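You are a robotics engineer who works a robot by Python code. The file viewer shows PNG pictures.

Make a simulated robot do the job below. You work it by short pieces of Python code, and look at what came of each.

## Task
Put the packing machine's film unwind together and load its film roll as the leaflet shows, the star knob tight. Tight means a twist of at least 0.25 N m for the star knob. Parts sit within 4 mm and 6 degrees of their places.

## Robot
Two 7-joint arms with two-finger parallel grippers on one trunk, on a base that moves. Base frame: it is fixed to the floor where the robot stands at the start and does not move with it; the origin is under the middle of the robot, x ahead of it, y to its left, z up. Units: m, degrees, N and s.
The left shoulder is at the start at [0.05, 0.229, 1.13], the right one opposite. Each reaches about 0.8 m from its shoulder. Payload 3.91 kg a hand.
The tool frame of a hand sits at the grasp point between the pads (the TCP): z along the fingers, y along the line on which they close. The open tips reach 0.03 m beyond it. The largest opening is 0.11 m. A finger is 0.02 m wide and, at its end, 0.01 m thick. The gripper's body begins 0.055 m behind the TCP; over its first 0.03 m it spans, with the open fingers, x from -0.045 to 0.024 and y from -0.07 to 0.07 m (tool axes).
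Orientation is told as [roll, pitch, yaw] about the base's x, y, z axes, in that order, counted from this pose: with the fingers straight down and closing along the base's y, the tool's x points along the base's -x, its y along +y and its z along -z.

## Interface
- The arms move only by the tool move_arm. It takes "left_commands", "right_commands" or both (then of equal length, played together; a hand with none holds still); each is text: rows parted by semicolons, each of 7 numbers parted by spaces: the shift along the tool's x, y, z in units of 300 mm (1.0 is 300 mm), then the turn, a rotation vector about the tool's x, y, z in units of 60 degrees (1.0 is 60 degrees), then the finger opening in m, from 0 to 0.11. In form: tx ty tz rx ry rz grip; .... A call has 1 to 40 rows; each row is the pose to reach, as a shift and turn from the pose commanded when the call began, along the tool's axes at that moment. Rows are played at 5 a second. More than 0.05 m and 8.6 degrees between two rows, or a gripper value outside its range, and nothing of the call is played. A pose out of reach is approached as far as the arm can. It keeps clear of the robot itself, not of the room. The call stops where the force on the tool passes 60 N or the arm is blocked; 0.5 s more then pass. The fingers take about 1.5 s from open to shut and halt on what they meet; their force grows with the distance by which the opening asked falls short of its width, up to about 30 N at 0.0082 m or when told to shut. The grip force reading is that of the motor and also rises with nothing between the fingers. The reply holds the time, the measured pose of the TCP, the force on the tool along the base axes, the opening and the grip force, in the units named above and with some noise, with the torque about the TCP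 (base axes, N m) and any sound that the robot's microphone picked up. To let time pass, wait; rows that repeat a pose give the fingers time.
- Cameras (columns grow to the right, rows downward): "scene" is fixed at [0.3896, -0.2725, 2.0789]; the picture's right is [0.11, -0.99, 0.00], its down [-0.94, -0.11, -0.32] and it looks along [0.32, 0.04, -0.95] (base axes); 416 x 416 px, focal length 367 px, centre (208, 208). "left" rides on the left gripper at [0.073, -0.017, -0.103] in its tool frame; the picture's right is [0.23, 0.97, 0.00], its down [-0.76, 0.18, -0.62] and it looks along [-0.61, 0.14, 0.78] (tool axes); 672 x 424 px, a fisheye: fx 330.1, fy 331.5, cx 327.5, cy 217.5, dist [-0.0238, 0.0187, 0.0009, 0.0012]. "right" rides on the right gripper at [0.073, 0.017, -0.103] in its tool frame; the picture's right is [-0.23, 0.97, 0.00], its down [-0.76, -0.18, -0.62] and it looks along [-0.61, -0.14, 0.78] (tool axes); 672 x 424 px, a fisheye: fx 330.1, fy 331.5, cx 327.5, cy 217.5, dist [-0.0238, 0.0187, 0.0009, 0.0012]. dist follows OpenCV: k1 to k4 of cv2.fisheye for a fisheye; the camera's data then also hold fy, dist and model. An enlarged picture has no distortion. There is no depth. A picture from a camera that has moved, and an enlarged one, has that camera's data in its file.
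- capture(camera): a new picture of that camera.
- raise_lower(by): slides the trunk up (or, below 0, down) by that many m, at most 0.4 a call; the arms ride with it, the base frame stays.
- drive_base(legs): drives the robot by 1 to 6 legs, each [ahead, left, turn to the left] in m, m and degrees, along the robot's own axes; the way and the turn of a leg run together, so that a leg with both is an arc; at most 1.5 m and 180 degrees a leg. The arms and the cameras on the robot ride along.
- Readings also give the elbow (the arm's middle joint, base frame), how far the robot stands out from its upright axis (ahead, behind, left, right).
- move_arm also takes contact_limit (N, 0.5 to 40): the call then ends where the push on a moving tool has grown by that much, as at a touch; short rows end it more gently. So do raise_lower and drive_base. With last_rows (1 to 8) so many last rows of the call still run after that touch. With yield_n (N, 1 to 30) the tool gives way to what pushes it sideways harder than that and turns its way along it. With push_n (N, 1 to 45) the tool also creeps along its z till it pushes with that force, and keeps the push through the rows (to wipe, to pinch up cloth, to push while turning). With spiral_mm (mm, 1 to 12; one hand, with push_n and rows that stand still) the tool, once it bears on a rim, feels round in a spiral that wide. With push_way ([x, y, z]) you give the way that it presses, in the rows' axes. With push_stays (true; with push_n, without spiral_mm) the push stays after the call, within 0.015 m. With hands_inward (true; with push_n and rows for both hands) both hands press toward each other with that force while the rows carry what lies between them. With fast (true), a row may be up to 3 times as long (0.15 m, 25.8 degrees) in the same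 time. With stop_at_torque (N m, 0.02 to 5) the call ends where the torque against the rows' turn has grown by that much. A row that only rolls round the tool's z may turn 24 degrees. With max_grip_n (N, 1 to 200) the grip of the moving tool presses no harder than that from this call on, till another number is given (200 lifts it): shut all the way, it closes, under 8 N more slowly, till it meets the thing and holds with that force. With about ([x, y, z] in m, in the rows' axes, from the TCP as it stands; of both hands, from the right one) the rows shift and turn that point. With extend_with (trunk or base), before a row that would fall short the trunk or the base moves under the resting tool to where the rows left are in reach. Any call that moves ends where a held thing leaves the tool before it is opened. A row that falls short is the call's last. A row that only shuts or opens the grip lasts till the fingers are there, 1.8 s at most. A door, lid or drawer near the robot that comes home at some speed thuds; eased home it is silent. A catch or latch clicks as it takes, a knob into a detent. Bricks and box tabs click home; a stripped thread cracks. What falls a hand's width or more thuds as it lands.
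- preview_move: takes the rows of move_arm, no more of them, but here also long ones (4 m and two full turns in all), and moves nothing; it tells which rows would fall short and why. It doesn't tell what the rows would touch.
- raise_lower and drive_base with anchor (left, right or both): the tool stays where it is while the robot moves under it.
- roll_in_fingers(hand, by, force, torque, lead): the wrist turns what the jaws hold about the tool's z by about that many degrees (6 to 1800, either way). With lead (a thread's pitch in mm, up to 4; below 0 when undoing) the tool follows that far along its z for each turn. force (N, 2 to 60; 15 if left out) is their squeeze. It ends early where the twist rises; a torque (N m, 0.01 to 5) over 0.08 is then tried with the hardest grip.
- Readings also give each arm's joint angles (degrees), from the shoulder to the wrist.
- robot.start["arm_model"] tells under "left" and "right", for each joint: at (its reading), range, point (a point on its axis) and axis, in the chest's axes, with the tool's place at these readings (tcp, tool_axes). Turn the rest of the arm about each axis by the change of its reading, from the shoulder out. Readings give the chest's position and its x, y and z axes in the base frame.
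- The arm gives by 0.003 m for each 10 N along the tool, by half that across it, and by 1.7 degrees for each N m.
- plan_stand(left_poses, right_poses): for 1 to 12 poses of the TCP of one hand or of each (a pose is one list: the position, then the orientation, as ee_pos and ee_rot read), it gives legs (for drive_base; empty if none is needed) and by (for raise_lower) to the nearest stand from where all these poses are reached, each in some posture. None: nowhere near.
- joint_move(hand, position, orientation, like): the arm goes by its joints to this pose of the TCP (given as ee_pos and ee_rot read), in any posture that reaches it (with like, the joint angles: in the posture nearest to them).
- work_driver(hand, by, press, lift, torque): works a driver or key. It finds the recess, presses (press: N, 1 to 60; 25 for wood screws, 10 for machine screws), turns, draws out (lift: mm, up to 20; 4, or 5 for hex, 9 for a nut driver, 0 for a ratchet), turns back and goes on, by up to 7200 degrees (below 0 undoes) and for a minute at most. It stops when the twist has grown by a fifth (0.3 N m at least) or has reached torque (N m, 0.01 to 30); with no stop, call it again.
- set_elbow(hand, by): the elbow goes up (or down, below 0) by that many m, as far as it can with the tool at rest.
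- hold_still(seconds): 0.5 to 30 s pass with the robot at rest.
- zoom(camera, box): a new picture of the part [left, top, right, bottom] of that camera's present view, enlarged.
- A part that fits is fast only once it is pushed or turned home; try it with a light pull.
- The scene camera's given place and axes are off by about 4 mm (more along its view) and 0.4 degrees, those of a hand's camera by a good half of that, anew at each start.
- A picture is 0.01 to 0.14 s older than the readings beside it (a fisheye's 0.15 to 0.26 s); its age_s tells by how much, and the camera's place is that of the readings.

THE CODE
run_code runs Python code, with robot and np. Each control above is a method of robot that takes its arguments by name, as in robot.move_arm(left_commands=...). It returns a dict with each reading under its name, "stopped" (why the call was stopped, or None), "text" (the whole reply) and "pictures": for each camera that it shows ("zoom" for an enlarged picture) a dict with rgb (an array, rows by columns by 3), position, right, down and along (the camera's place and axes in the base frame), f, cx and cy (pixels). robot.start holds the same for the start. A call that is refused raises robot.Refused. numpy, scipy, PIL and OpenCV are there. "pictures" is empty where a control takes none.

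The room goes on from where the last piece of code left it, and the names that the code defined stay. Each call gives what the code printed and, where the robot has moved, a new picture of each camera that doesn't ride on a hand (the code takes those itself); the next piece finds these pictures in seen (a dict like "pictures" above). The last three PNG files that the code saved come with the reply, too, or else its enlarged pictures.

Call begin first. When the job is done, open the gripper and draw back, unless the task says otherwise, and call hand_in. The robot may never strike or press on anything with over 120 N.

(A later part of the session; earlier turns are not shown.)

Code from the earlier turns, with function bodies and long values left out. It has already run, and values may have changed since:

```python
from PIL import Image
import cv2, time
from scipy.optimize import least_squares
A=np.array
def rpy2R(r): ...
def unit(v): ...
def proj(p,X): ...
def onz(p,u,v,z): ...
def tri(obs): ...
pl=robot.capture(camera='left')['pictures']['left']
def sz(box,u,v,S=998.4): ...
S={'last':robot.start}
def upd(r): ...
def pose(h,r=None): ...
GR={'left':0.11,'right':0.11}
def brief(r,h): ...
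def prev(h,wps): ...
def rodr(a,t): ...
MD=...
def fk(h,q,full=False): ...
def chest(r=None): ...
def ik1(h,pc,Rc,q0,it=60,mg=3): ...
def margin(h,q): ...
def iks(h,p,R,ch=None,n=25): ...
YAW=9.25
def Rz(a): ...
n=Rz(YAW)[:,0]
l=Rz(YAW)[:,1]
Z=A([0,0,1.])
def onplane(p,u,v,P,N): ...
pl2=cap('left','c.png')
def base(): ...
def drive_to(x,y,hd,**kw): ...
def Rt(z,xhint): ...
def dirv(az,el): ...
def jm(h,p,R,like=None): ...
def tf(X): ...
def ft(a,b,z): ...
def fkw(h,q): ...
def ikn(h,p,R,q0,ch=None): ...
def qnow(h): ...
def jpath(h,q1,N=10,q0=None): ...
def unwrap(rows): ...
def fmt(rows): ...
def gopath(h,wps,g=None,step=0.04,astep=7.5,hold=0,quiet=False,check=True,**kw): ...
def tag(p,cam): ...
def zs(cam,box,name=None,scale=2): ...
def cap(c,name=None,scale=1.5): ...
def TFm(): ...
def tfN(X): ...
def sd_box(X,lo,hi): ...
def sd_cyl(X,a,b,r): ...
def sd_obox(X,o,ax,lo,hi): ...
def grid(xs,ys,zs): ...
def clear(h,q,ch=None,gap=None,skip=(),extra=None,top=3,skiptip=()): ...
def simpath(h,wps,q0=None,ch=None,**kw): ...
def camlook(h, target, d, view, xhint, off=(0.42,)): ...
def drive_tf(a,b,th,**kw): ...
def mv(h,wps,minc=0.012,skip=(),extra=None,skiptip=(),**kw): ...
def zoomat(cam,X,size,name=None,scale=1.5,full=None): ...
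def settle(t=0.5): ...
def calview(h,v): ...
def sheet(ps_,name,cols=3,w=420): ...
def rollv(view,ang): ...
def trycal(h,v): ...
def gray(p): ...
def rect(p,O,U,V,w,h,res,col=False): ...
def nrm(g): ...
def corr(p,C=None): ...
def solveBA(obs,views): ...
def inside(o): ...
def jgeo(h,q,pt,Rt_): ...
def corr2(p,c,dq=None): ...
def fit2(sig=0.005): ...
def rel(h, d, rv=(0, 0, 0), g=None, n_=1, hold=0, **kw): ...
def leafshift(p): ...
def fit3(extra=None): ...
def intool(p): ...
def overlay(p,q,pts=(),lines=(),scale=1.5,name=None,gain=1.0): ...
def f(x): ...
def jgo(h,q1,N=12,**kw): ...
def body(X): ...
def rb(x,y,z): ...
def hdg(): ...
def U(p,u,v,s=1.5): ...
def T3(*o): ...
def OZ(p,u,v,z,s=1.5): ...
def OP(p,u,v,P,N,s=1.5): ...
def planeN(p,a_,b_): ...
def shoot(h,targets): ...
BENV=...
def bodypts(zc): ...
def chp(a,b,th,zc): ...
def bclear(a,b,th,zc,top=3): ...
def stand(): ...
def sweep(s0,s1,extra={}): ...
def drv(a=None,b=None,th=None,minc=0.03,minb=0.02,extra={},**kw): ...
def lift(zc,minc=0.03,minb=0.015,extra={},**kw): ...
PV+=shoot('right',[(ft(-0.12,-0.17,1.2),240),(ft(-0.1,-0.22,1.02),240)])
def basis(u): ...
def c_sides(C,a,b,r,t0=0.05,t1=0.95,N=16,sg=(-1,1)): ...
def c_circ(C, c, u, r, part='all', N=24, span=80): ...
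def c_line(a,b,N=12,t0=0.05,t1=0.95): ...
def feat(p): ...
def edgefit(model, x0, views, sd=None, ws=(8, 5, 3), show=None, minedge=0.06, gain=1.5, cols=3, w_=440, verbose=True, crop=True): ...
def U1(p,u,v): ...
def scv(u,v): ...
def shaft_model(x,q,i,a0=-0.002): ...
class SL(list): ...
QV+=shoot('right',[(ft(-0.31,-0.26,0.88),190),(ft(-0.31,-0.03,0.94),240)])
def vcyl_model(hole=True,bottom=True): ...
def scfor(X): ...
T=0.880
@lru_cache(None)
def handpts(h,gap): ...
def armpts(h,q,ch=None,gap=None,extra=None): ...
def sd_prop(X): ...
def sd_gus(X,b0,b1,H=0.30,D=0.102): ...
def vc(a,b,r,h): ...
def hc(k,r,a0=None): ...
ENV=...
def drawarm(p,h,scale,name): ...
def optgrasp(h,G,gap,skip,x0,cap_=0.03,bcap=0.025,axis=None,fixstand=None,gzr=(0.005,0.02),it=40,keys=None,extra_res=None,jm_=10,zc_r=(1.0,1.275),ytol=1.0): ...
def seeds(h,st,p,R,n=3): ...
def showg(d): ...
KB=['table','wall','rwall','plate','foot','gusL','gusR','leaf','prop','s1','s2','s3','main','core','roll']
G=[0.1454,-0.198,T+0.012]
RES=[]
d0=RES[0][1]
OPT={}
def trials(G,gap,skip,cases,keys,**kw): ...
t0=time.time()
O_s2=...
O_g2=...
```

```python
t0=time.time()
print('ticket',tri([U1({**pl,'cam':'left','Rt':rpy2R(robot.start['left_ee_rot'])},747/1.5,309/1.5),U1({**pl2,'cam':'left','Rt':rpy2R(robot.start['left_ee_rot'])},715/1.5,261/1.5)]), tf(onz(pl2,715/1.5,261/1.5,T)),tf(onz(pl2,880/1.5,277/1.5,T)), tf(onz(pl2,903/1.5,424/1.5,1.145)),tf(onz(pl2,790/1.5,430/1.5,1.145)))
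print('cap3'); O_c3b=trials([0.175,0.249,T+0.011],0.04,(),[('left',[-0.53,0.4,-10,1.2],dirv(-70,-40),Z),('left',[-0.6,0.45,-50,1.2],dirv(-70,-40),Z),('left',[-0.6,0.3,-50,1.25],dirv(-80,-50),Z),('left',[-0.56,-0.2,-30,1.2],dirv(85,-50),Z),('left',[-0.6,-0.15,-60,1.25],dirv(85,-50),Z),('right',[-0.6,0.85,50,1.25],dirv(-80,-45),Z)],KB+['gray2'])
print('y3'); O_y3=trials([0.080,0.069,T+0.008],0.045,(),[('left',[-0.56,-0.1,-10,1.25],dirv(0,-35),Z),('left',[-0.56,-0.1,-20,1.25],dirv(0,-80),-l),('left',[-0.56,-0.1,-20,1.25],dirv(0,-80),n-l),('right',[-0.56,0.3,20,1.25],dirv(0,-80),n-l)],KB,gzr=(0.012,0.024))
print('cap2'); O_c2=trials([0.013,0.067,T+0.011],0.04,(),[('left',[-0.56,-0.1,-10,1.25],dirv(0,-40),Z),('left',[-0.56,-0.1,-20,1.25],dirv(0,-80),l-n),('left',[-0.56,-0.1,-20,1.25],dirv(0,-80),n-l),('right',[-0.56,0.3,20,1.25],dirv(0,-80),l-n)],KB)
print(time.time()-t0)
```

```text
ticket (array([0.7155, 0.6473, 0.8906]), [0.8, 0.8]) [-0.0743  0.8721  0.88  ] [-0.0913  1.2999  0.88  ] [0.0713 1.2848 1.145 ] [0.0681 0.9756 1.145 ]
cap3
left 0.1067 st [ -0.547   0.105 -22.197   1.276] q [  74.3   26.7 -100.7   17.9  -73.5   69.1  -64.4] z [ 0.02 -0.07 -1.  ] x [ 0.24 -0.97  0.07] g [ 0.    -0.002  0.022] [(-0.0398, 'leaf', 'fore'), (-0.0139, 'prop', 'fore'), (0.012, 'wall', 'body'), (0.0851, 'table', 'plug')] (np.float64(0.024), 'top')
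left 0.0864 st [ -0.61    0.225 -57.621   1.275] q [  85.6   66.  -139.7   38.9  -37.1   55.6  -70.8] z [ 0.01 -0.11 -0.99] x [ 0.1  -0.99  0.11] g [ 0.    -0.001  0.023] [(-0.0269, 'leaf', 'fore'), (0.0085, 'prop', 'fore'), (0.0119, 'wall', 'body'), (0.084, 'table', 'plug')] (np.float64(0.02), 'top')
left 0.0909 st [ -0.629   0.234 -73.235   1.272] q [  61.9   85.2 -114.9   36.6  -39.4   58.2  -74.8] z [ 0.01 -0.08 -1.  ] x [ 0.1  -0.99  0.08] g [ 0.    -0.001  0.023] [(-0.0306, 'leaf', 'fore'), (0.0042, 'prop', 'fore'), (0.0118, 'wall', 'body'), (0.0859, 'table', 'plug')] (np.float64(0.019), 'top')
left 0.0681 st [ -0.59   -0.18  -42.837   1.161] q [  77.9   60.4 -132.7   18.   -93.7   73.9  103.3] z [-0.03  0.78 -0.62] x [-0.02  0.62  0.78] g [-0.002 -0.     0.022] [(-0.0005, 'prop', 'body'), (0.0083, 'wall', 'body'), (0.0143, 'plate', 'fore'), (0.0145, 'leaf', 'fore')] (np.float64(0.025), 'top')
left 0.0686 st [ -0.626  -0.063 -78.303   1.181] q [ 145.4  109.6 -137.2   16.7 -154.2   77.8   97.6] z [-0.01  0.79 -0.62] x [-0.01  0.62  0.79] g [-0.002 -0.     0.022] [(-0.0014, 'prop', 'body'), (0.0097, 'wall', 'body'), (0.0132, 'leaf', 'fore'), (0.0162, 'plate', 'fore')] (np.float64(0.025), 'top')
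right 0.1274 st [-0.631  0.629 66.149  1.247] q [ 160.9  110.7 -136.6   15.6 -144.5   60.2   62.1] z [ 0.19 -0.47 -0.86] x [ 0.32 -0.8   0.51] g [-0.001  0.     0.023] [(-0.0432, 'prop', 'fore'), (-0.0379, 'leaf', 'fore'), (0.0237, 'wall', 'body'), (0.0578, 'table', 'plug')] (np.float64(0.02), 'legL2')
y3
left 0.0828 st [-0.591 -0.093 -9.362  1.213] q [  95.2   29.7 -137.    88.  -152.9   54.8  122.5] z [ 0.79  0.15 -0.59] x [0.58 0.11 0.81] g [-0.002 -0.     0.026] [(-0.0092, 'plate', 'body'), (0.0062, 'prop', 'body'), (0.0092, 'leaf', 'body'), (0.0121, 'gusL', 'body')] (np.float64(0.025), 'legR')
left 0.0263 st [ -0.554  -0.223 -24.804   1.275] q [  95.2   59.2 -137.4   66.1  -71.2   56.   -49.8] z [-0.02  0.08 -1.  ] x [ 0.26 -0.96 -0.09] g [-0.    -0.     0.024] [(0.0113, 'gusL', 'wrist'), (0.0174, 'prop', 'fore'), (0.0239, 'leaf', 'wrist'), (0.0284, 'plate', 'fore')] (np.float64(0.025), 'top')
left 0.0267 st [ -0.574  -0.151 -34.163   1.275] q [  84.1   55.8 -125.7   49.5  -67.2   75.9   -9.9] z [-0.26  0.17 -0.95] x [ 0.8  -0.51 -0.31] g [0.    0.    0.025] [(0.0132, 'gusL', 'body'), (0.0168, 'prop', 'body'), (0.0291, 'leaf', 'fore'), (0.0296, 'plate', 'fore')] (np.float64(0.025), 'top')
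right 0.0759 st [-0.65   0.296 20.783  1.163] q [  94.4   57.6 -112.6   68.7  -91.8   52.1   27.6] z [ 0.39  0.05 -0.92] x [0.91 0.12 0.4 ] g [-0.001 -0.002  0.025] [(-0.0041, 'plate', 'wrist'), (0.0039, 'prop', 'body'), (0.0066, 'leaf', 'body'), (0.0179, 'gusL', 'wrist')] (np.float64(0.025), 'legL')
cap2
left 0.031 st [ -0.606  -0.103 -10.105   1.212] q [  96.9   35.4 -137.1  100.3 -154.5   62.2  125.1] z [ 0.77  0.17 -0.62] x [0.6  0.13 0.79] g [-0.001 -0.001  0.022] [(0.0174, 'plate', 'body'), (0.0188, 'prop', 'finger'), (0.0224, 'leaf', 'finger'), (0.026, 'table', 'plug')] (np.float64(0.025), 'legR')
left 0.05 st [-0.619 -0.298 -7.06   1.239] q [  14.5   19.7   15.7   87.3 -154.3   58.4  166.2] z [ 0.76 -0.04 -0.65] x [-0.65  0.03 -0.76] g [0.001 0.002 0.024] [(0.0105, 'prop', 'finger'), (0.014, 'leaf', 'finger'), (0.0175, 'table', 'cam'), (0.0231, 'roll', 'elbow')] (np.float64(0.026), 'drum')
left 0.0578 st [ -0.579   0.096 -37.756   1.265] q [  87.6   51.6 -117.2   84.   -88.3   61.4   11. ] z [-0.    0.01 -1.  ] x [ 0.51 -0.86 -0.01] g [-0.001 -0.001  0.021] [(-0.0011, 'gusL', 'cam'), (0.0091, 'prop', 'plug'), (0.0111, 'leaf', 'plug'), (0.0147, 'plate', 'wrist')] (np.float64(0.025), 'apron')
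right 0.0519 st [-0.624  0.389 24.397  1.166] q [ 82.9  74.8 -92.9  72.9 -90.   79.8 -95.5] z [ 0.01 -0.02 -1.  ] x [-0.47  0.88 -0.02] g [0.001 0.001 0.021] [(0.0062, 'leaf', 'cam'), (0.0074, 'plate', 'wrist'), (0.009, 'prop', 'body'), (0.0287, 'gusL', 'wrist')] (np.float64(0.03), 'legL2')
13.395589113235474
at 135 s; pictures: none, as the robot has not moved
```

```python
def camT(p):
    if p['cam']=='scene': return corr(p)
    q=intool(p); q['position']=p['pt']+p['Rt']@q['position']
    for k in('right','down','along'): q[k]=p['Rt']@q[k]
    return q
def D(az,el): return dirv(az+YAW,el)
def down(azx): return Rt(-Z,D(azx,0))
def bestq(h,p,R,q0,ch=None,gap=None,skip=(),extra=None,wq=0.0002,skiptip=()):
    # walk the elbow's circle from q0 and keep the posture with most room
    q,ok=ikn(h,p,R,q0,ch); cand=[]
    if not ok: return q,False
    cp,cR=ch or chest()
    for sg in (1,-1):
        qq=q.copy(); last=None
        for i in range(14):
            c=min(clear(h,qq,ch,gap,skip,extra,1,skiptip)[0][0],0.05); cand.append((c+0.0015*min(margin(h,qq),20)-wq*np.abs(qq-q).max(),qq.copy()))
            p_,R_,P,AX=fk(h,qq,True); J=np.vstack([np.cross(AX,p_-P).T,AX.T]); v=np.linalg.svd(J)[2][-1]
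            v=v*np.sign(v@last) if last is not None else v*sg; last=v
            qq,ok=ikn(h,p,R,qq+v*10,ch)
            if not ok: break
    return max(cand,key=lambda c:c[0])[1],True
def to(h,p,R,like=None,N=10,**kw):
    q,ok=ikn(h,p,R,qnow(h) if like is None else like)
    if not ok: raise RuntimeError('no ik')
    wp=[(w[0],w[1]) for w in jpath(h,q,N)]; wp[-1]=(A(p),R)
    return mv(h,wp,**kw)
def grip(h,g,hold=0,**kw):
    GR[h]=g; r=upd(robot.move_arm(**{h+'_commands':fmt([[0,0,0,0,0,0,g]]*(1+hold))},**kw)); brief(r,h); return r
def touch(h,d,lim=3,step=0.004,quiet=False,**kw):
    n_=max(1,int(np.ceil(np.linalg.norm(d)/step))); r=rel(h,d,n_=min(n_,40),contact_limit=lim,**kw)
    if not quiet: brief(r,h); print('   tf',tf(pose(h)[0]))
    return r
to('right',ft(-0.42,-0.36,1.25),Rt(D(0,-30),Z),like=[90,70,-75,115,-100,70,30])
to('left',ft(-0.38,0.10,1.15),down(-20),like=[90,60,-80,100,-100,80,30],g=0.0)
mv('left',(ft(-0.405,0.07,0.93),down(-20)))
touch('left',[0,0,-0.03],lim=3); settle(); brief(S['last'],'left')
```

```text
Traceback (most recent call last):
  File "code61", line 34, in <module>
    to('right',ft(-0.42,-0.36,1.25),Rt(D(0,-30),Z),like=[90,70,-75,115,-100,70,30])
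    ~~^^^^^^^^^^^^^^^^^^^^^^^^^^^^^^^^^^^^^^^^^^^^^^^^^^^^^^^^^^^^^^^^^^^^^^^^^^^^^
  File "code61", line 25, in to
    if not ok: raise RuntimeError('no ik')
               ^^^^^^^^^^^^^^^^^^^^^^^^^^^
RuntimeError: no ik
at 135 s; pictures: none, as the robot has not moved
```

```python
def to(h,p,R,like=None,N=10,**kw):
    q0=qnow(h) if like is None else A(like,float); q,ok=ikn(h,p,R,q0)
    if not ok:
        o=iks(h,p,R,n=30)
        if not o: raise RuntimeError('no ik')
        q=min(o,key=lambda x:np.abs(x[1]-q0).sum()-2*min(x[0],20))[1]; print('far ik',q.round())
    wp=[(w[0],w[1]) for w in jpath(h,q,N)]; wp[-1]=(A(p),R)
    return mv(h,wp,**kw)
to('right',ft(-0.36,-0.42,1.28),Rt(D(0,-20),Z),like=[90,70,-75,115,-100,70,30])
to('left',ft(-0.36,0.08,1.17),down(-30),like=[90,60,-80,100,-100,80,30],g=0.0)
mv('left',(ft(-0.405,0.06,0.93),down(-30)))
touch('left',[0,0,-0.03],lim=3); settle(); brief(S['last'],'left')
```

```text
[139.1] right pos[0.6506, -0.6587, 1.2811] rot[-0.2, 69.9, -170.5] F[-0.1, 0.7, -0.9] M[0.0, -0.02, 0.01] gap0.1102 gf0.1 q[76.0, 104.5, -59.7, 129.2, -116.8, 40.2, 42.6] el[0.2262, -0.8486, 1.2842] stop=None right joints allow a turn about the tool's z of: [130.0, -280.0]
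   tf [-0.3556 -0.4163  1.2811] clear [(0.1694, 'main', 'tip'), (0.1714, 'rwall', 'elbow')]
[144.2] left pos[0.566, -0.1708, 1.1703] rot[0.0, 0.2, 159.1] F[-0.2, -0.7, 0.1] M[-0.03, 0.0, 0.01] gap0.0001 gf23.6 q[112.3, 27.7, -99.5, 99.2, -70.4, 88.1, 39.4] el[0.3981, 0.0823, 1.3616] stop=None left joints allow a turn about the tool's z of: [210.0, -160.0]
   tf [-0.3607  0.0788  1.1703] clear [(0.1032, 's1', 'cam'), (0.1399, 'roll', 'tip')]
[146.7] left pos[0.5233, -0.194, 0.931] rot[0.0, -0.2, 159.0] F[0.4, 0.7, -0.7] M[0.02, -0.01, 0.03] gap0.0001 gf23.1 q[89.4, 22.5, -115.2, 104.8, -97.3, 65.8, 53.7] el[0.4311, 0.0597, 1.2472] stop=None left joints allow a turn about the tool's z of: [220.0, -120.0]
   tf [-0.4066  0.0628  0.931 ] clear [(0.0221, 'table', 'tip'), (0.043, 'roll', 'cam')]
[148.8] left pos[0.5241, -0.1938, 0.9096] rot[-0.1, -0.2, 159.0] F[0.0, -0.4, 1.5] M[-0.02, 0.0, -0.01] gap0.0001 gf23.2 q[88.0, 21.5, -117.3, 103.0, -98.6, 63.4, 53.8] el[0.4378, 0.0565, 1.2394] stop=stopped in row 8 (left hand): the force on the tool changed by as much as was asked; the commanded pose now lies on the row's line, as far along as the tool got left joints allow a turn about the tool's z of: [220.0, -120.0] stopped in row 8 (left hand): the force on the tool changed by as much as was asked; the commanded pose now lies on the row's line, as far along as the tool got
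   tf [-0.4058  0.0628  0.9096]
[149.3] left pos[0.5241, -0.1938, 0.9096] rot[-0.1, -0.2, 159.0] F[0.7, -0.6, -0.6] M[-0.04, 0.0, 0.04] gap0.0001 gf23.2 q[88.0, 21.5, -117.3, 103.0, -98.6, 63.4, 53.8] el[0.4378, 0.0565, 1.2394] stop=None
at 149 s; pictures: scene
```

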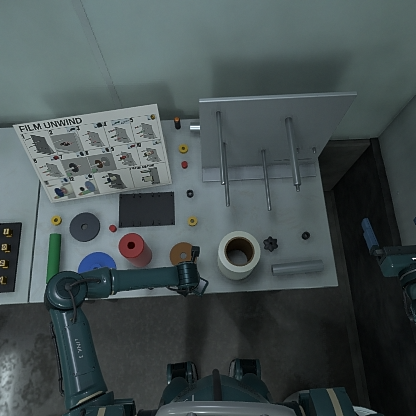

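```python
mv('left',(ft(-0.40,0.07,1.12),down(-30)),minc=-0.01)
def pathd(h,Q,ch,gap,extra,keys,soft):
    L=[armpts(h,q,ch,gap,extra) for q in Q]; X=tfN(A([x[0] for x in L])); rr,nm=L[0][1],L[0][2]
    tipm=A([x in('tip','finger','held') for x in nm]); Dd=np.stack([ENV[k](X)-rr+(tipm*soft.get(k,0)) for k in keys],1)
    return Dd,nm
def optpath(h,Q,ch=None,gap=None,extra=None,skip=(),cap_=0.035,N=16,it=25,soft={'table':0.025},ws=0.0006,free_end=False,verbose=True,poseres=None):
    ch=ch or chest(); Q=A(Q,float); s=np.r_[0,np.cumsum(np.linalg.norm(np.diff(Q,axis=0),axis=1))]
    Q=np.stack([np.interp(np.linspace(0,s[-1],N),s,Q[:,j]) for j in range(7)],1); rg=MD[h]['rg']; keys=[k for k in ENV if k not in skip]
    lo=rg[:,0]+10; lo[3]=18; hi=rg[:,1]-10
    def wres(Qs):
        Dd,_=pathd(h,Qs,ch,gap,extra,keys,soft); r=(np.minimum(0,Dd-cap_)**4).sum(2)**0.25
        out=[r,0.003*np.minimum(0,Qs-lo),0.003*np.maximum(0,Qs-hi)]
        if poseres is not None:
            pr_=[]
            for q in Qs: p,R=fk(h,q); pr_.append(poseres(tfN(ch[1]@p+ch[0]),TFm().T@ch[1]@R))
            out.append(A(pr_))
        return np.hstack(out)
    D1=np.diff(np.eye(N),axis=0); D2=np.diff(np.eye(N),2,axis=0); Sm=np.kron(np.vstack([D1*ws*0.5,D2*ws*2]),np.eye(7))
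    def full(x): return np.vstack([Q[0],x.reshape(-1,7),Q[-1]])
    def fun(x): return np.r_[wres(x.reshape(-1,7)).ravel(),Sm@full(x).ravel()]
    def jac(x):
        Qs=x.reshape(-1,7); m=len(Qs); Qp=(Qs[:,None]+np.vstack([np.zeros(7),np.eye(7)*0.05])[None]).reshape(-1,7); r=wres(Qp).reshape(m,8,-1); k=r.shape[2]
        J=np.zeros((m*k,m*7))
        for i in range(m): J[i*k:(i+1)*k,i*7:i*7+7]=((r[i,1:]-r[i,0])/0.05).T
        return np.vstack([J,Sm[:,7:-7]])
    s_=least_squares(fun,Q[1:-1].ravel(),jac,max_nfev=it,x_scale=10.0); Q=full(s_.x)
    if verbose: showpath(h,Q,ch,gap,extra,skip)
    return Q
def showpath(h,Q,ch=None,gap=None,extra=None,skip=(),brief_=False):
    ch=ch or chest(); keys=[k for k in ENV if k not in skip]
    for i in range(len(Q)):
        Qs=[Q[i]] if i==0 else [Q[i-1]+(Q[i]-Q[i-1])*t for t in (0.33,0.66,1)]
        Dd,nm=pathd(h,Qs,ch,gap,extra,keys,{}); j=np.unravel_index(Dd.argmin(),Dd.shape); p,R=fk(h,Q[i]); R=TFm().T@ch[1]@R
        print(i,tfN(ch[1]@p+ch[0]).round(3),'z',R[:,2].round(1),'x',R[:,0].round(1),Q[i].round().astype(int),round(Dd.min(),3),keys[j[1]],nm[j[2]])
ST1=[-0.595,-0.125,-40,1.272]; print(bclear(*ST1))
KF=KB+['gray2','y3','cap2','sens2']
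g_s2=optgrasp('left',[0.175,0.086,T+0.038],0.035,('sens2',),np.r_[ST1,O_s2[2]['q']],keys=KF,fixstand=ST1,gzr=(0.01,0.018)); showg(g_s2)
g_g2=optgrasp('left',[[0.1615,0.0,T+0.016],[0.158,-0.04,T+0.016]],0.05,('gray2','sens2'),np.r_[ST1,O_g2[0]['q']],keys=KF,fixstand=ST1,axis=unit([0.008,0.158,0]),gzr=(0.005,0.013)); showg(g_g2)
g_y3=optgrasp('left',[0.080,0.069,T+0.008],0.045,('y3','sens2'),np.r_[ST1,O_y3[2]['q']],keys=KF,fixstand=ST1,gzr=(0.012,0.024)); showg(g_y3)
```

```text
[151.6] left pos[0.5304, -0.1861, 1.1212] rot[0.0, -0.1, 159.4] F[-0.4, 0.0, -0.6] M[0.02, 0.0, -0.02] gap0.0001 gf23.8 q[109.0, 28.3, -101.6, 109.0, -74.8, 82.6, 48.4] el[0.4062, 0.0862, 1.3479] stop=None left joints allow a turn about the tool's z of: [220.0, -150.0]
   tf [-0.3983  0.0694  1.1212] clear [(0.1105, 'roll', 'tip'), (0.1168, 's1', 'cam')]
[(0.0345, 'top', 'thigh'), (0.039, 'apron', 'thigh'), (0.0724, 's1', 'shoulder')]
0.0122 st [ -0.595  -0.125 -40.      1.272] q [  74.4   62.7  -99.9   49.3 -101.3   67.2   94. ] z [ 0.17  0.3  -0.94] x [0.46 0.82 0.34] g [0.    0.    0.018] [(0.0225, 'wall', 'body'), (0.0226, 'prop', 'body'), (0.0251, 'gusL', 'fore'), (0.0293, 'plate', 'fore')] (np.float64(0.034), 'top')
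0.0204 st [ -0.595  -0.125 -40.      1.272] q [  72.9   54.6 -105.2   31.   -57.5   65.2  -84.2] z [-0.01 -0.19 -0.98] x [-0.05 -0.98  0.19] g [-0.    -0.     0.015] [(0.024, 'wall', 'body'), (0.0242, 'gusL', 'finger'), (0.0247, 'plate', 'fore'), (0.0271, 'prop', 'fore')] (np.float64(0.034), 'top')
0.0267 st [ -0.595  -0.125 -40.      1.272] q [  82.9   60.  -124.1   47.4  -66.5   76.6  -10.2] z [-0.26  0.17 -0.95] x [ 0.8  -0.51 -0.31] g [0.    0.    0.025] [(0.0132, 'gusL', 'body'), (0.0167, 'prop', 'body'), (0.0289, 'plate', 'fore'), (0.0292, 'leaf', 'fore')] (np.float64(0.034), 'top')
at 152 s; pictures: scene
```

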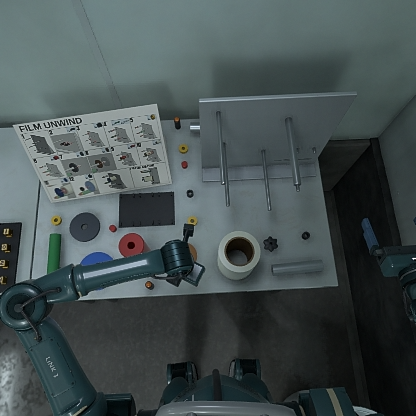

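```python
def rpose(x,y,dz,az,el,xh=None):
    cp,cR=chest(); return cp+cR@A([x,y,dz]), cR@Rt(dirv(az,el),Z if xh is None else xh)
def brief(r,h):
    t=r['text'].split('\n'); extra=[l for l in t if not any(l.startswith(k) for k in ('left_','right_','clock','trunk travel','robot x','stands out','chest','left joints','right joints','stopped'))]
    p=tf(r[h+'_ee_pos']); st=r['stopped']
    print(f"[{r.get('clock')}] {h[0]} {p} F{(A(r[h+'_ft_force'])@TFm()).round(1)} M{(A(r[h+'_moment'])@TFm()).round(2)} gap{r[h+'_finger_gap']} gf{r[h+'_finger_force']} q{A(r[h+'_joint angles']).round().astype(int)}",('STOP '+st[:110]) if st else '',*extra)
def mv(h,wps,minc=0.012,skip=(),extra=None,skiptip=(),**kw):
    if not isinstance(wps,list): wps=[wps]
    s=simpath(h,wps,skip=skip,extra=extra,skiptip=skiptip,gap=max(GR[h],kw.get('g') or 0))
    if s['worst'][0]<minc: print('CLEAR?',s); raise RuntimeError('clearance')
    r=gopath(h,wps,**kw)
    if not kw.get('quiet'): print('     clear',clear(h,qnow(h),skip=skip,skiptip=skiptip,top=2))
    return r
def touch(h,d,lim=3,step=0.004,quiet=False,**kw):
    n_=max(1,int(np.ceil(np.linalg.norm(d)/step))); r=rel(h,d,n_=min(n_,40),contact_limit=lim,**kw)
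    if not quiet: brief(r,h)
    return r
to('right',*rpose(0.40,-0.16,0.17,35,-10),g=0.04)
to('left',*rpose(0.42,0.33,0.14,0,-35),g=0.035)
print(S['last']['trunk travel left (down, up)']); lift(1.275)
drv(a=-0.68,b=-0.08); drv(th=-40); drv(a=-0.62,b=-0.125)
```

```text
[154.1] r [-0.3963 -0.1592  1.428 ] F[-0.1  0.1  1.2] M[-0.01  0.02  0.02] gap0.0396 gf0.1 q[  94   65  -44  132 -104   62   44] 
     clear [(0.1992, 'rwall', 'elbow'), (0.2568, 's1', 'tip')]
[157.5] l [-0.3799  0.3283  1.4004] F[0.  0.2 0.6] M[-0.02 -0.01  0.02] gap0.0348 gf0.1 q[136  75 -86 119 -94  87  44] 
     clear [(0.3379, 'core', 'tip'), (0.3932, 's1', 'tip')]
[-0.477, 0.026]
stand [-0.7968 -0.0006 -0.1013  1.2743] None sweep ((0.199, 'rwall', 'elbow', 'right'), (0.0932, 'drum', 'foot'))
stand [-0.6813 -0.079  -0.107   1.2735] None sweep ((0.1198, 'rwall', 'elbow', 'right'), (0.082, 'drum', 'foot')) []
stand [ -0.6815  -0.0785 -39.7539   1.2735] None sweep ((0.0861, 'rwall', 'elbow', 'right'), (0.0858, 'drum', 'foot')) []
stand [ -0.6205  -0.1245 -39.746    1.2739] None sweep ((0.0693, 'rwall', 'elbow', 'right'), (0.0589, 'top', 'thigh')) []
at 164 s; pictures: scene
```

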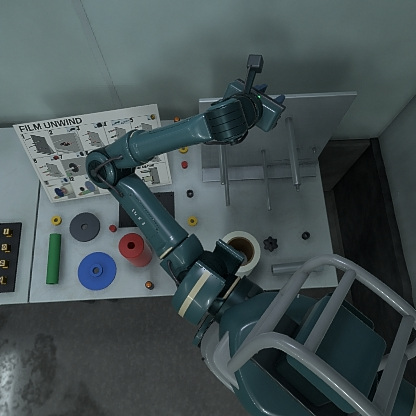

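```python
drv(a=-0.597,b=-0.125,contact_limit=8); st=stand(); print(bclear(*st))
def W(p,R): return ft(*p),TFm()@R
def toW(g,dz=0.0,back=0.0): return ft(*(g['p']+A([0,0,dz])-back*g['R'][:,2])),TFm()@g['R']
g_s2=optgrasp('left',[0.175,0.086,T+0.038],0.035,('sens2',),np.r_[st,g_s2['q']],keys=KF,fixstand=st,gzr=(0.01,0.018)); showg(g_s2)
qpre,ok=ikn('left',*toW(g_s2,0.045),g_s2['q']); print(ok,qpre,clear('left',qpre))
qhub,ok=bestq('left',ft(-0.10,0.13,1.22),Rt(D(10,-60),Z),[110,60,-100,100,-100,75,60]); print(ok,qhub,clear('left',qhub))
qv,ok=ikn('left',ft(0.12,0.09,1.15),Rt(D(20,-65),D(40,0)),qpre); print(ok,qv,clear('left',qv))
Q_s2=optpath('left',[qhub,qv,qpre],N=14)
```

```text
stand [ -0.62    -0.125  -39.746    1.2739] stopped in leg 1: the robot was blocked (the scanner: something stands in the base's way); the commanded pose is now the measured one sweep ((0.0693, 'rwall', 'elbow', 'right'), (0.0367, 'top', 'thigh')) ['stops so far: 1', "stopped in leg 1: the robot was blocked (the scanner: something stands in the base's way); the commanded pose is now the measured one"]
[(0.0589, 'top', 'thigh'), (0.0652, 'apron', 'thigh'), (0.0978, 's1', 'shoulder')]
0.0106 st [ -0.62   -0.125 -39.746   1.274] q [  74.9   58.3 -102.9   37.2  -90.4   61.6   69.5] z [ 0.2   0.21 -0.96] x [0.67 0.69 0.28] g [-0.    -0.     0.018] [(0.0215, 'prop', 'body'), (0.0276, 'wall', 'body'), (0.0282, 'leaf', 'fore'), (0.0289, 'plate', 'fore')] (np.float64(0.059), 'top')
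True [  81.8667   62.4633 -103.6564   43.9955  -93.7214   66.8669   71.5168] [(0.017, 'sens2', 'tip'), (0.0215, 'prop', 'body'), (0.0277, 'wall', 'body')]
True [ 103.1724  120.3176  -71.8846  132.5728 -101.4471  100.7776   55.7649] [(0.1045, 's1', 'body'), (0.1177, 'plate', 'body'), (0.1437, 'gusL', 'tip')]
True [ 107.2506   85.1881 -100.0616   82.7831 -110.4356   83.5408   78.9912] [(0.0127, 'leaf', 'finger'), (0.0154, 'plate', 'wrist'), (0.0281, 'prop', 'tip')]
0 [-0.1   0.13  1.22] z [ 0.5  0.1 -0.9] x [0.9 0.2 0.5] [ 103  120  -72  133 -101  101   56] 0.104 s1 body
1 [-0.065  0.125  1.221] z [ 0.5  0.  -0.9] x [0.9 0.2 0.5] [ 103  115  -74  124 -101   99   57] 0.089 plate body
2 [-0.031  0.118  1.22 ] z [ 0.4 -0.  -0.9] x [0.9 0.3 0.4] [ 103  110  -76  116 -100   97   58] 0.068 plate body
3 [0.002 0.11  1.216] z [ 0.4 -0.  -0.9] x [0.9 0.3 0.4] [ 103  105  -78  108 -100   95   59] 0.051 plate body
4 [0.032 0.099 1.21 ] z [ 0.4 -0.1 -0.9] x [0.9 0.4 0.3] [103 100 -80 101 -99  92  61] 0.038 plate body
5 [0.06  0.087 1.2  ] z [ 0.4 -0.1 -0.9] x [0.9 0.4 0.3] [102  95 -82  93 -99  90  62] 0.034 plate body
6 [0.085 0.071 1.187] z [ 0.3 -0.1 -0.9] x [0.8 0.5 0.2] [101  90 -84  86 -98  88  63] 0.033 leaf tip
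7 [0.106 0.058 1.168] z [ 0.3 -0.1 -1. ] x [0.8 0.5 0.2] [ 99  85 -87  80 -97  85  64] 0.038 leaf tip
8 [0.123 0.049 1.143] z [ 0.3 -0.1 -1. ] x [0.8 0.5 0.2] [ 97  81 -89  74 -96  83  66] 0.035 plate wrist
9 [0.137 0.043 1.114] z [ 0.2 -0.  -1. ] x [0.8 0.6 0.2] [ 95  76 -92  68 -95  80  67] 0.035 plate wrist
10 [0.148 0.043 1.08 ] z [ 0.2  0.  -1. ] x [0.8 0.6 0.2] [ 92  73 -94  62 -95  77  68] 0.033 leaf body
11 [0.157 0.049 1.045] z [ 0.2  0.1 -1. ] x [0.7 0.7 0.2] [ 89  69 -97  56 -94  74  70] 0.036 plate fore
12 [0.165 0.062 1.011] z [ 0.2  0.1 -1. ] x [0.7 0.7 0.2] [  85   66 -100   50  -94   71   71] 0.034 wall cam
13 [0.172 0.082 0.98 ] z [ 0.2  0.2 -1. ] x [0.7 0.7 0.3] [  82   62 -104   44  -94   67   72] 0.017 sens2 tip
at 166 s; pictures: scene
```

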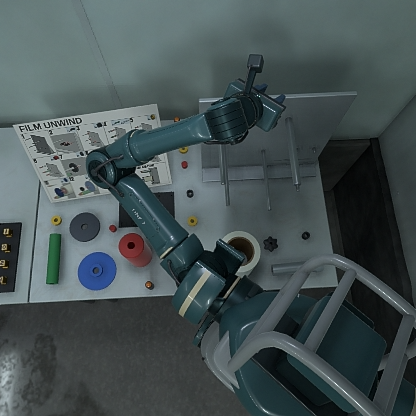

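```python
def qposes(h,Q,ch=None):
    cp,cR=ch or chest(); out=[]
    for q in Q: p,R,P,AX=fk(h,q,True); out.append((cR@p+cp,cR@R,cR@P[3]+cp))
    return out
def runp(h,PS,seg=3,minc=0.008,lim=8,extra=None,skip=(),skiptip=(),etol=0.015,log=True):
    for i in range(0,len(PS),seg):
        ch_=PS[i:i+seg]; kw={} if lim is None else dict(contact_limit=lim)
        r=mv(h,[(p,R) for p,R,e in ch_],minc=minc,extra=extra,skip=skip,skiptip=skiptip,quiet=True,step=0.02,**kw)
        if r['stopped']: brief(r,h); raise RuntimeError('stopped')
        e=A(r[h+'_elbow']); de=ch_[-1][2]-e; s=''
        if abs(de[2])>etol:
            try: r=upd(robot.set_elbow(hand=h,by=float(de[2]))); s=f' elbow {de.round(3)}->{(ch_[-1][2]-A(r[h+"_elbow"])).round(3)}'
            except robot.Refused as ex: s=' elbow refused '+str(ex)
        if log: print(i+len(ch_)-1,tf(pose(h)[0]).round(3),clear(h,qnow(h),extra=extra,skip=skip,skiptip=skiptip,top=1)[0],'zc',round(chest()[0][2],3),s)
    brief(S['last'],h)
PS_s2=qposes('left',Q_s2)
jgo('left',Q_s2[0]); print(qnow('left'),Q_s2[0])
runp('left',PS_s2[1:],seg=2)
settle(); pz_=zoomat('left',ft(0.175,0.086,T+0.03),200,'a.png',1.2)
```

```text
[168.6] l [-0.1009  0.1318  1.2206] F[0.4 0.5 0.1] M[-0.   -0.03  0.02] gap0.0348 gf0.1 q[ 114  120  -79  133 -104  106   54]  stops so far: 1
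     clear [(0.1057, 's1', 'body'), (0.1181, 'plate', 'body')]
[ 113.6  119.6  -78.6  132.8 -104.   105.9   54.3] [ 103.1724  120.3176  -71.8846  132.5728 -101.4471  100.7776   55.7649]
1 [-0.031  0.117  1.219] (0.0661, 'plate', 'body') zc 1.273 
3 [0.032 0.098 1.209] (0.0359, 'plate', 'body') zc 1.273 
5 [0.085 0.07  1.187] (0.0374, 'leaf', 'tip') zc 1.273 
7 [0.124 0.05  1.142] (0.0364, 'plate', 'wrist') zc 1.276 
9 [0.149 0.043 1.082] (0.0336, 'leaf', 'body') zc 1.276 
11 [0.164 0.06  1.011] (0.0332, 'gusL', 'fore') zc 1.277 
12 [0.172 0.085 0.979] (0.0156, 'sens2', 'tip') zc 1.277 
[190.1] l [0.1718 0.0847 0.9793] F[0.8 0.9 0.6] M[-0.02 -0.01 -0.03] gap0.0348 gf0.0 q[ 77  62 -95  42 -98  68  70]  stops so far: 1
at 191 s; pictures: scene, a.png
```

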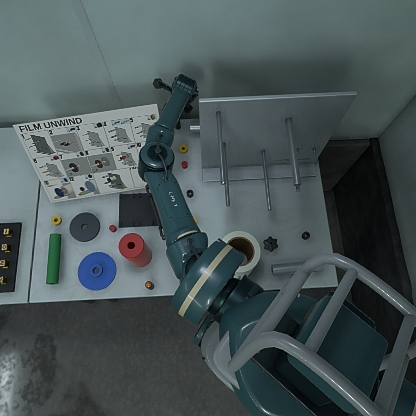

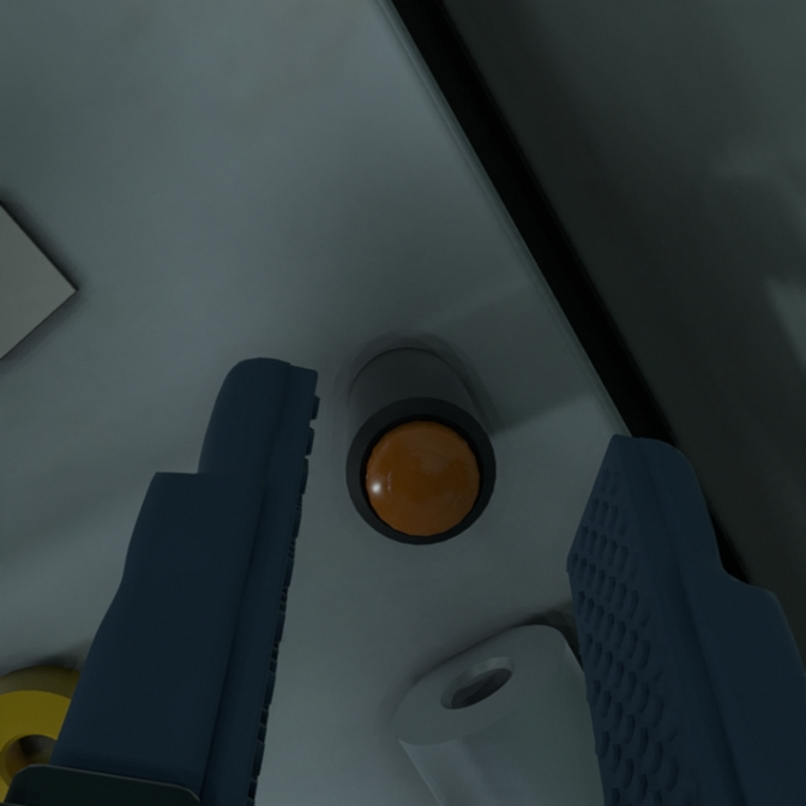

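```python
def locate(h,a,b,r,hh,rh=None,size=None,ws=(24,12,6,3),show='a.png',sdr=0.0003,sdh=0.001,bottom=True,z0=None):
    z0=T if z0 is None else z0
    settle(); X=ft(a,b,z0+hh/2); f=cap(h); d=np.linalg.norm(X-f['position'])
    size=size or float(np.clip(330*(2*r+hh*0.7+0.035)/d,112,420)); p=zoomat(h,X,size,full=f); q=camT(p)
    x=edgefit(vcyl_model(rh is not None,bottom),[a,b,r,z0+hh,z0,rh or 0.005],[(p,q)],sd=[.01,.01,sdr*0.2,sdh*0.2,0.0001,.001],ws=ws,show=show,w_=400,gain=2.0)
    print('  located',x); S['pic']=p; return x
x=locate('left',0.175,0.086,0.009,0.05,sdr=0.001,sdh=0.003)
```

```text
edges 34 of 58 inl 25 med 0.5
  located [0.1746 0.0891 0.0085 0.9425 0.88   0.005 ]
at 191 s; pictures: scene, a.png
```

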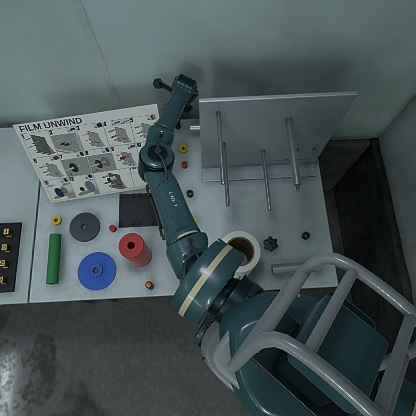

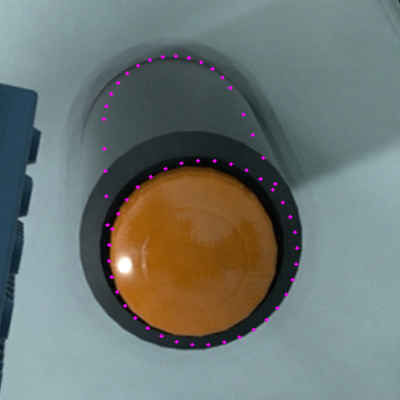

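```python
q=camT(pz_)
for z in (0.925,0.93,0.935):
    c=onz(q,421/1.2,470/1.2,z); e=onz(q,496/1.2,470/1.2,z); print(z,tf(c),np.linalg.norm(e-c))
c=tf(onz(q,421/1.2,470/1.2,0.93))
x=edgefit(vcyl_model(False),[c[0],c[1],0.0105,0.93,T,0.005],[(pz_,q)],sd=[.01,.01,.001,.003,0.0001,.001],ws=(8,5,3),show='a.png',w_=400,gain=2.0); print(x)
```

```text
0.925 [0.1729 0.0867 0.925 ] 0.011166830320163863
0.93 [0.1734 0.0879 0.93  ] 0.010839798402870153
0.935 [0.1738 0.0891 0.935 ] 0.010512766485576636
  edges 52 of 58 inl 51 med 0.1
[0.173  0.0873 0.0109 0.9285 0.88   0.005 ]
at 191 s; pictures: a.png
```

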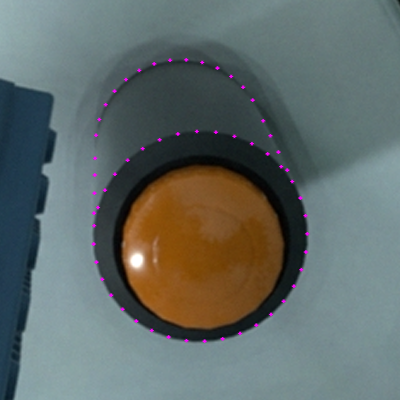

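```python
def tcpfor(G,R,gz,gx=0): return ft(*G)-R@A([gx,0,gz])
def descend(h,p,R,skip=(),minc=0.004,lim=4,via=True,skiptip=('table',),extra=None):
    p0=pose(h)[0]; wps=[(A([p[0],p[1],p0[2]]),R),(p,R)] if via else [(p,R)]
    r=mv(h,wps,minc=minc,skip=skip,skiptip=skiptip,step=0.005,contact_limit=lim,extra=extra); return r
Rg=TFm()@g_s2['R']; GS2=A([0.173,0.0873,T+0.034])
descend('left',tcpfor(GS2,Rg,0.014),Rg,skip=('sens2',))
grip('left',0.0,hold=1,max_grip_n=20); HELD={'left':dict(z=pose('left')[0][2],R=pose('left')[1],loc=pose('left')[1].T@(ft(0.173,0.0873,T)-pose('left')[0]))}
touch('left',[0,0,0.045],lim=6); zoomat('left',pose('left')[0],260,'a.png',0.7);
```

```text
[194.0] l [0.1704 0.0838 0.9278] F[-0.2 -0.6  0.5] M[-0.   -0.01  0.  ] gap0.0348 gf0.1 q[ 70  58 -94  36 -95  62  68]  stops so far: 1
     clear [(0.0198, 'prop', 'body'), (0.0246, 'gray2', 'tip')]
[195.2] l [0.1702 0.0841 0.9278] F[-0.5 -0.9  0. ] M[ 0.    0.01 -0.03] gap0.021 gf17.7 q[ 70  58 -94  36 -95  62  70]  stops so far: 1
[198.0] l [0.169  0.0837 0.9712] F[ 0.8  0.1 -0.6] M[-0.02 -0.01 -0.01] gap0.0195 gf17.4 q[ 76  63 -94  44 -99  68  72]  stops so far: 1
at 198 s; pictures: scene, a.png
```

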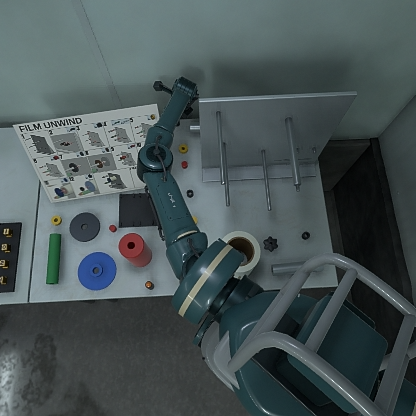

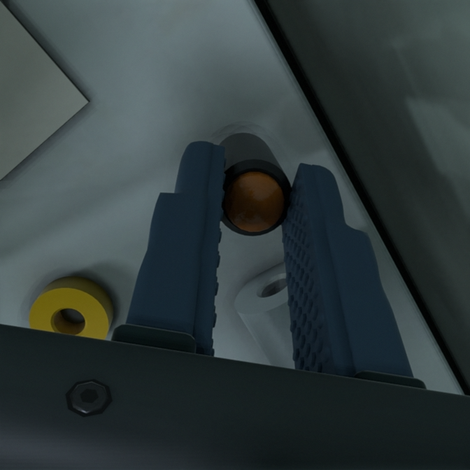

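```python
def gapn(h): return float(S['last'][h+'_finger_gap'])
_armpts=armpts
def armpts(h,q,ch=None,gap=None,extra=None): return _armpts(h,q,ch,gapn(h) if gap is None else gap,extra)
def mv(h,wps,minc=0.012,skip=(),extra=None,skiptip=(),**kw):
    if not isinstance(wps,list): wps=[wps]
    s=simpath(h,wps,skip=skip,extra=extra,skiptip=skiptip,gap=max(gapn(h),kw.get('g') or 0))
    if s['worst'][0]<minc: print('CLEAR?',s); raise RuntimeError('clearance')
    r=gopath(h,wps,**kw)
    if not kw.get('quiet'): print('     clear',clear(h,qnow(h),skip=skip,skiptip=skiptip,top=2))
    return r
def brief(r,h):
    t=r['text'].split('\n'); extra=[l for l in t if not any(l.startswith(k) for k in ('left_','right_','clock','trunk travel','robot x','stands out','chest','left joints','right joints','stopped','stops so far'))]
    p=tf(r[h+'_ee_pos']); st=r['stopped']
    print(f"[{r.get('clock')}] {h[0]} {p} F{(A(r[h+'_ft_force'])@TFm()).round(1)} M{(A(r[h+'_moment'])@TFm()).round(2)} gap{r[h+'_finger_gap']} gf{r[h+'_finger_force']} q{A(r[h+'_joint angles']).round().astype(int)}",('STOP '+st[:110]) if st else '',*extra)
def heldcyl(H,r,hh):
    u=H['R'].T@Z; zs_=np.linspace(min(r,hh/2),hh-min(r,hh/2),max(1,int(hh/0.015))); return ([H['loc']+u*z for z in zs_],float(np.hypot(r,min(r,hh/2))))
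del ENV['sens2']; EX=heldcyl(HELD['left'],0.011,0.054)
runp('left',PS_s2[-2::-1],seg=3,extra=EX)
def placeopts(h,H,spot,azs=range(-180,180,20),extra=None,gap=None,q0=None):
    out=[]
    for az in azs:
        R=Rz(az)@H['R']; p=ft(spot[0],spot[1],T)-R@H['loc']; q,ok=ikn(h,p+Z*0.06,R,qnow(h) if q0 is None else q0)
        if not ok: continue
        q,ok=bestq(h,p,R,q,gap=gap,skiptip=('table',))
        if ok: out.append((az,clear(h,q,gap=gap,skiptip=('table',),top=1)[0],round(margin(h,q)),q.round()))
    return out
for spot in [(-0.24,0.13),(-0.25,0.30)]:
    print(spot)
    for o in placeopts('left',HELD['left'],spot,range(-120,121,30),gap=0.04): print('  ',o)
```

```text
2 [0.15  0.043 1.081] (0.0352, 'leaf', 'body') zc 1.277 
5 [0.104 0.058 1.168] (0.0436, 'plate', 'wrist') zc 1.277 
8 [0.035 0.1   1.21 ] (0.0379, 'plate', 'body') zc 1.27 
11 [-0.065  0.125  1.222] (0.0893, 'plate', 'body') zc 1.265 
12 [-0.1    0.13   1.218] (0.1042, 's1', 'body') zc 1.265 
[218.2] l [-0.1     0.1296  1.2182] F[ 0.  -0.5 -0.4] M[ 0.01 -0.02 -0.01] gap0.0195 gf18.1 q[ 97 121 -67 132 -99  99  56] 
(-0.24, 0.13)
   (-120, (-0.0035, 'core', 'flange'), 13, array([  76.,  134., -123.,  131., -100.,   38.,  -41.]))
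(-0.25, 0.3)
   (-120, (0.0034, 'cap1', 'tip'), 19, array([  44.,  128., -122.,  104.,  -13.,   28., -130.]))
   (-90, (0.0043, 'cap1', 'tip'), 20, array([  36.,  127., -123.,  110.,   24.,   18., -136.]))
   (-60, (-0.0026, 'core', 'body'), 13, array([  48.,  134., -126.,  116.,  -36.,    4.,  -54.]))
   (-30, (-0.0193, 'core', 'body'), 12, array([  49.,  135., -125.,  122., -149.,   13.,   88.]))
   (0, (-0.0186, 'core', 'flange'), 15, array([  48.,  132., -121.,  125., -144.,   26.,  116.]))
   (30, (-0.0159, 'core', 'flange'), 19, array([  43.,  128., -114.,  124., -131.,   34.,  139.]))
   (60, (-0.0183, 'core', 'body'), 21, array([  47.,  126., -111.,  120., -112.,   43.,  151.]))
   (90, (0.0018, 'core', 'body'), 11, array([  85.,  136., -120.,  114., -108.,   73.,  160.]))
at 218 s; pictures: scene
```

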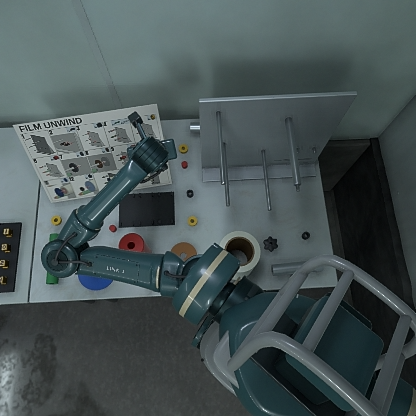

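```python
ENV['rack']=lambda X:np.minimum(sd_box(X,[-0.2,0.105,T],[-0.083,0.299,T+0.004]),np.minimum(sd_box(X,[-0.2,0.105,T],[-0.184,0.299,T+0.022]),sd_box(X,[-0.099,0.105,T],[-0.083,0.299,T+0.022])))
for spot in [(-0.14,0.135),(-0.14,0.27)]:
    print(spot)
    for o in placeopts('left',HELD['left'],spot,range(-120,121,30),gap=0.04): print('  ',o)
```

```text
(-0.14, 0.135)
   (-120, (0.0091, 'rack', 'tip'), 20, array([ 100.,  127., -125.,  115.,  -95.,   57.,  -47.]))
   (-90, (0.0115, 'rack', 'tip'), 20, array([  92.,  127., -123.,  121., -107.,   47.,   -6.]))
   (-60, (0.0128, 'rack', 'tip'), 18, array([  98.,  128., -128.,  126., -124.,   54.,   35.]))
   (-30, (0.0127, 'rack', 'tip'), 15, array([  94.,  121., -127.,  129., -133.,   60.,   78.]))
   (0, (0.0107, 'rack', 'tip'), 17, array([  88.,  112., -124.,  127., -130.,   68.,  114.]))
   (30, (0.0089, 'rack', 'tip'), 21, array([  85.,  106., -120.,  123., -121.,   74.,  142.]))
   (60, (0.0108, 'rack', 'tip'), 6, array([  84.,  103., -117.,  117., -110.,   77.,  166.]))
(-0.14, 0.27)
   (-120, (0.0091, 'rack', 'tip'), 20, array([  81.,  127., -118.,   95.,  -67.,   50.,  -81.]))
   (-90, (0.0115, 'rack', 'tip'), 19, array([  69.,  128., -117.,  102.,  -67.,   33.,  -49.]))
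   (-60, (0.0126, 'rack', 'tip'), 21, array([  60.,  126., -114.,  109.,  -87.,   22.,    3.]))
   (-30, (0.0127, 'rack', 'tip'), 19, array([  69.,  128., -116.,  113., -114.,   35.,   55.]))
   (0, (0.0107, 'rack', 'tip'), 20, array([  79.,  127., -118.,  115., -121.,   52.,   88.]))
   (30, (0.0089, 'rack', 'tip'), 19, array([  98.,  128., -123.,  112., -122.,   73.,  110.]))
   (60, (0.0108, 'rack', 'tip'), 24, array([  98.,  122., -123.,  106., -114.,   79.,  137.]))
   (90, (0.0127, 'rack', 'tip'), 16, array([ 120.,  127., -128.,   99., -117.,   96.,  156.]))
at 218 s; pictures: none, as the robot has not moved
```

```python
def place(h,H,spot,az,z0=None,gopen=0.04,up=0.06,via=None,skip=(),extra=None,hover=0.06,like=None,lim=2.5):
    z0=T if z0 is None else z0
    R=Rz(az)@H['R']; p=ft(spot[0],spot[1],z0)-R@H['loc']
    if like is not None: to(h,p+Z*hover,R,like=like,extra=extra,quiet=True)
    else: mv(h,(via or [])+[(p+Z*hover,R)],extra=extra,quiet=True)
    mv(h,(p+Z*0.008,R),minc=0.002,skip=skip,skiptip=('table','rack'),quiet=True,step=0.01)
    r=touch(h,[0,0,-0.016],lim=lim,step=0.002); X=tf(pose(h)[0]+pose(h)[1]@H['loc']); print('  base at',X)
    if not r['stopped']: raise RuntimeError('no touch')
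    grip(h,gopen,hold=1); touch(h,[0,0,up],lim=5,step=0.005); return X
X=place('left',HELD['left'],(-0.14,0.135),0,z0=T+0.004,extra=EX,up=0.07)
ENV['sens2']=vc(X[0],X[1],0.011,0.058); LOC={'sens2':X}
zoomat('left',ft(*X),260,'a.png',0.7);
st=stand()
g_g2=optgrasp('left',[[0.1615,0.02,T+0.016],[0.158,-0.04,T+0.016]],0.05,('gray2','sens2'),np.r_[st,g_g2['q']],keys=KF,fixstand=st,axis=unit([0.008,0.158,0]),gzr=(0.005,0.013)); showg(g_g2)
g_y3=optgrasp('left',[0.080,0.069,T+0.008],0.045,('y3','sens2'),np.r_[st,g_y3['q']],keys=KF,fixstand=st,gzr=(0.012,0.024)); showg(g_y3)
```

```text
[223.0] l [-0.1429  0.131   0.9437] F[ 0.6  0.3 -0.7] M[ 0.02  0.02 -0.01] gap0.0199 gf16.7 q[  86  114 -119  129 -128   70  112] STOP stopped in row 3 (left hand): the force on the tool changed by as much as was asked; the commanded pose now li
  base at [-0.14    0.1342  0.8959]
[224.0] l [-0.1428  0.1311  0.9433] F[-0.5 -0.3 -0.1] M[-0.01  0.    0.  ] gap0.0399 gf0.0 q[  86  114 -119  129 -128   70  112] 
[227.5] l [-0.1433  0.1335  1.0131] F[-0.  -0.3 -0.4] M[-0.   -0.01 -0.02] gap0.0399 gf0.1 q[  88  120 -104  134 -117   82  104] 
0.0464 st [ -0.619  -0.125 -39.746   1.263] q [ 68.1  48.3 -82.2  15.7 -77.5  72.2 -89.7] z [ 0.02 -0.13 -0.99] x [-0.05 -0.99  0.13] g [-0.    -0.005  0.016] [(0.0131, 'plate', 'fore'), (0.0247, 'gusL', 'body'), (0.0249, 'prop', 'fore'), (0.031, 'wall', 'body')] (np.float64(0.059), 'top')
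0.0225 st [ -0.619  -0.125 -39.746   1.263] q [  88.2   63.9 -126.4   54.8  -71.7   67.7  -29.1] z [-0.1   0.14 -0.99] x [ 0.55 -0.82 -0.17] g [0.    0.001 0.025] [(0.0154, 'gusL', 'wrist'), (0.0205, 'prop', 'fore'), (0.027, 'plate', 'fore'), (0.0306, 'leaf', 'fore')] (np.float64(0.059), 'top')
at 228 s; pictures: scene, a.png
```

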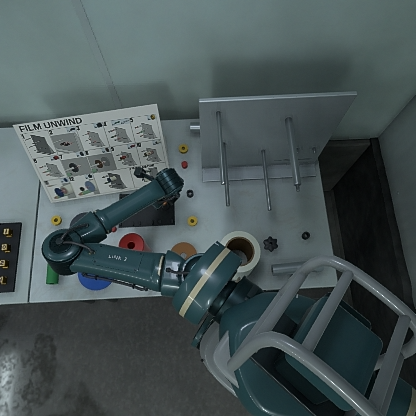

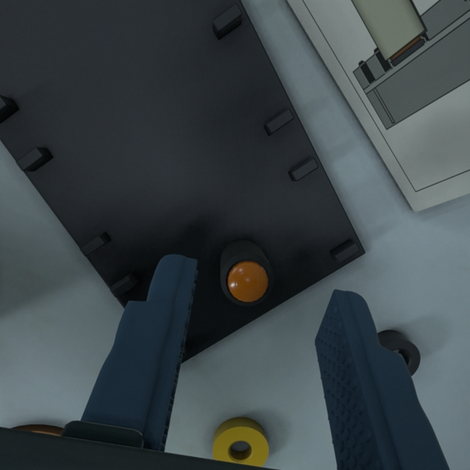

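```python
settle(); p1=zoomat('left',ft(-0.14,0.135,0.92),130); q=camT(p1)
c=tf(onz(q,*proj(q,ft(-0.14,0.134,0.944)),0.944))
for zt in (0.9325,0.9445):
    x=edgefit(vcyl_model(False),[-0.14,0.134,0.0109,zt,zt-0.0485,0.005],[(p1,q)],sd=[.01,.01,.00002,.004,0.004,.001],ws=(16,8,5,3),show='a.png',w_=400,gain=2.5); print(x)
print('rack corners',T3((QV[1],749-672,43,1),(PV[2],217,1049-672,1)),T3((QV[1],1060-672,264,1),(PV[2],246,1175-672,1)),T3((QV[1],1066-672,53,1),(PV[2],327,1101-672,1)))
im=Image.fromarray(PV[2]['rgb']).crop((130,360,350,520)).resize((880,640),Image.LANCZOS); im.point(lambda v:min(255,v*2)).save('b.png')
```

```text
edges 30 of 58 inl 23 med 0.35
[-0.1395  0.1322  0.0109  0.9216  0.8525  0.005 ]
  edges 22 of 58 inl 16 med 0.33
[-0.1396  0.1365  0.0109  0.9479  0.9266  0.005 ]
rack corners (array([-0.088 ,  0.2945,  0.8927]), [0.1, 0.1]) (array([-0.2017,  0.1047,  0.885 ]), [1.0, 1.0]) (array([-0.0847,  0.1053,  0.886 ]), [1.1, 1.1])
at 228 s; pictures: scene, a.png, b.png
```

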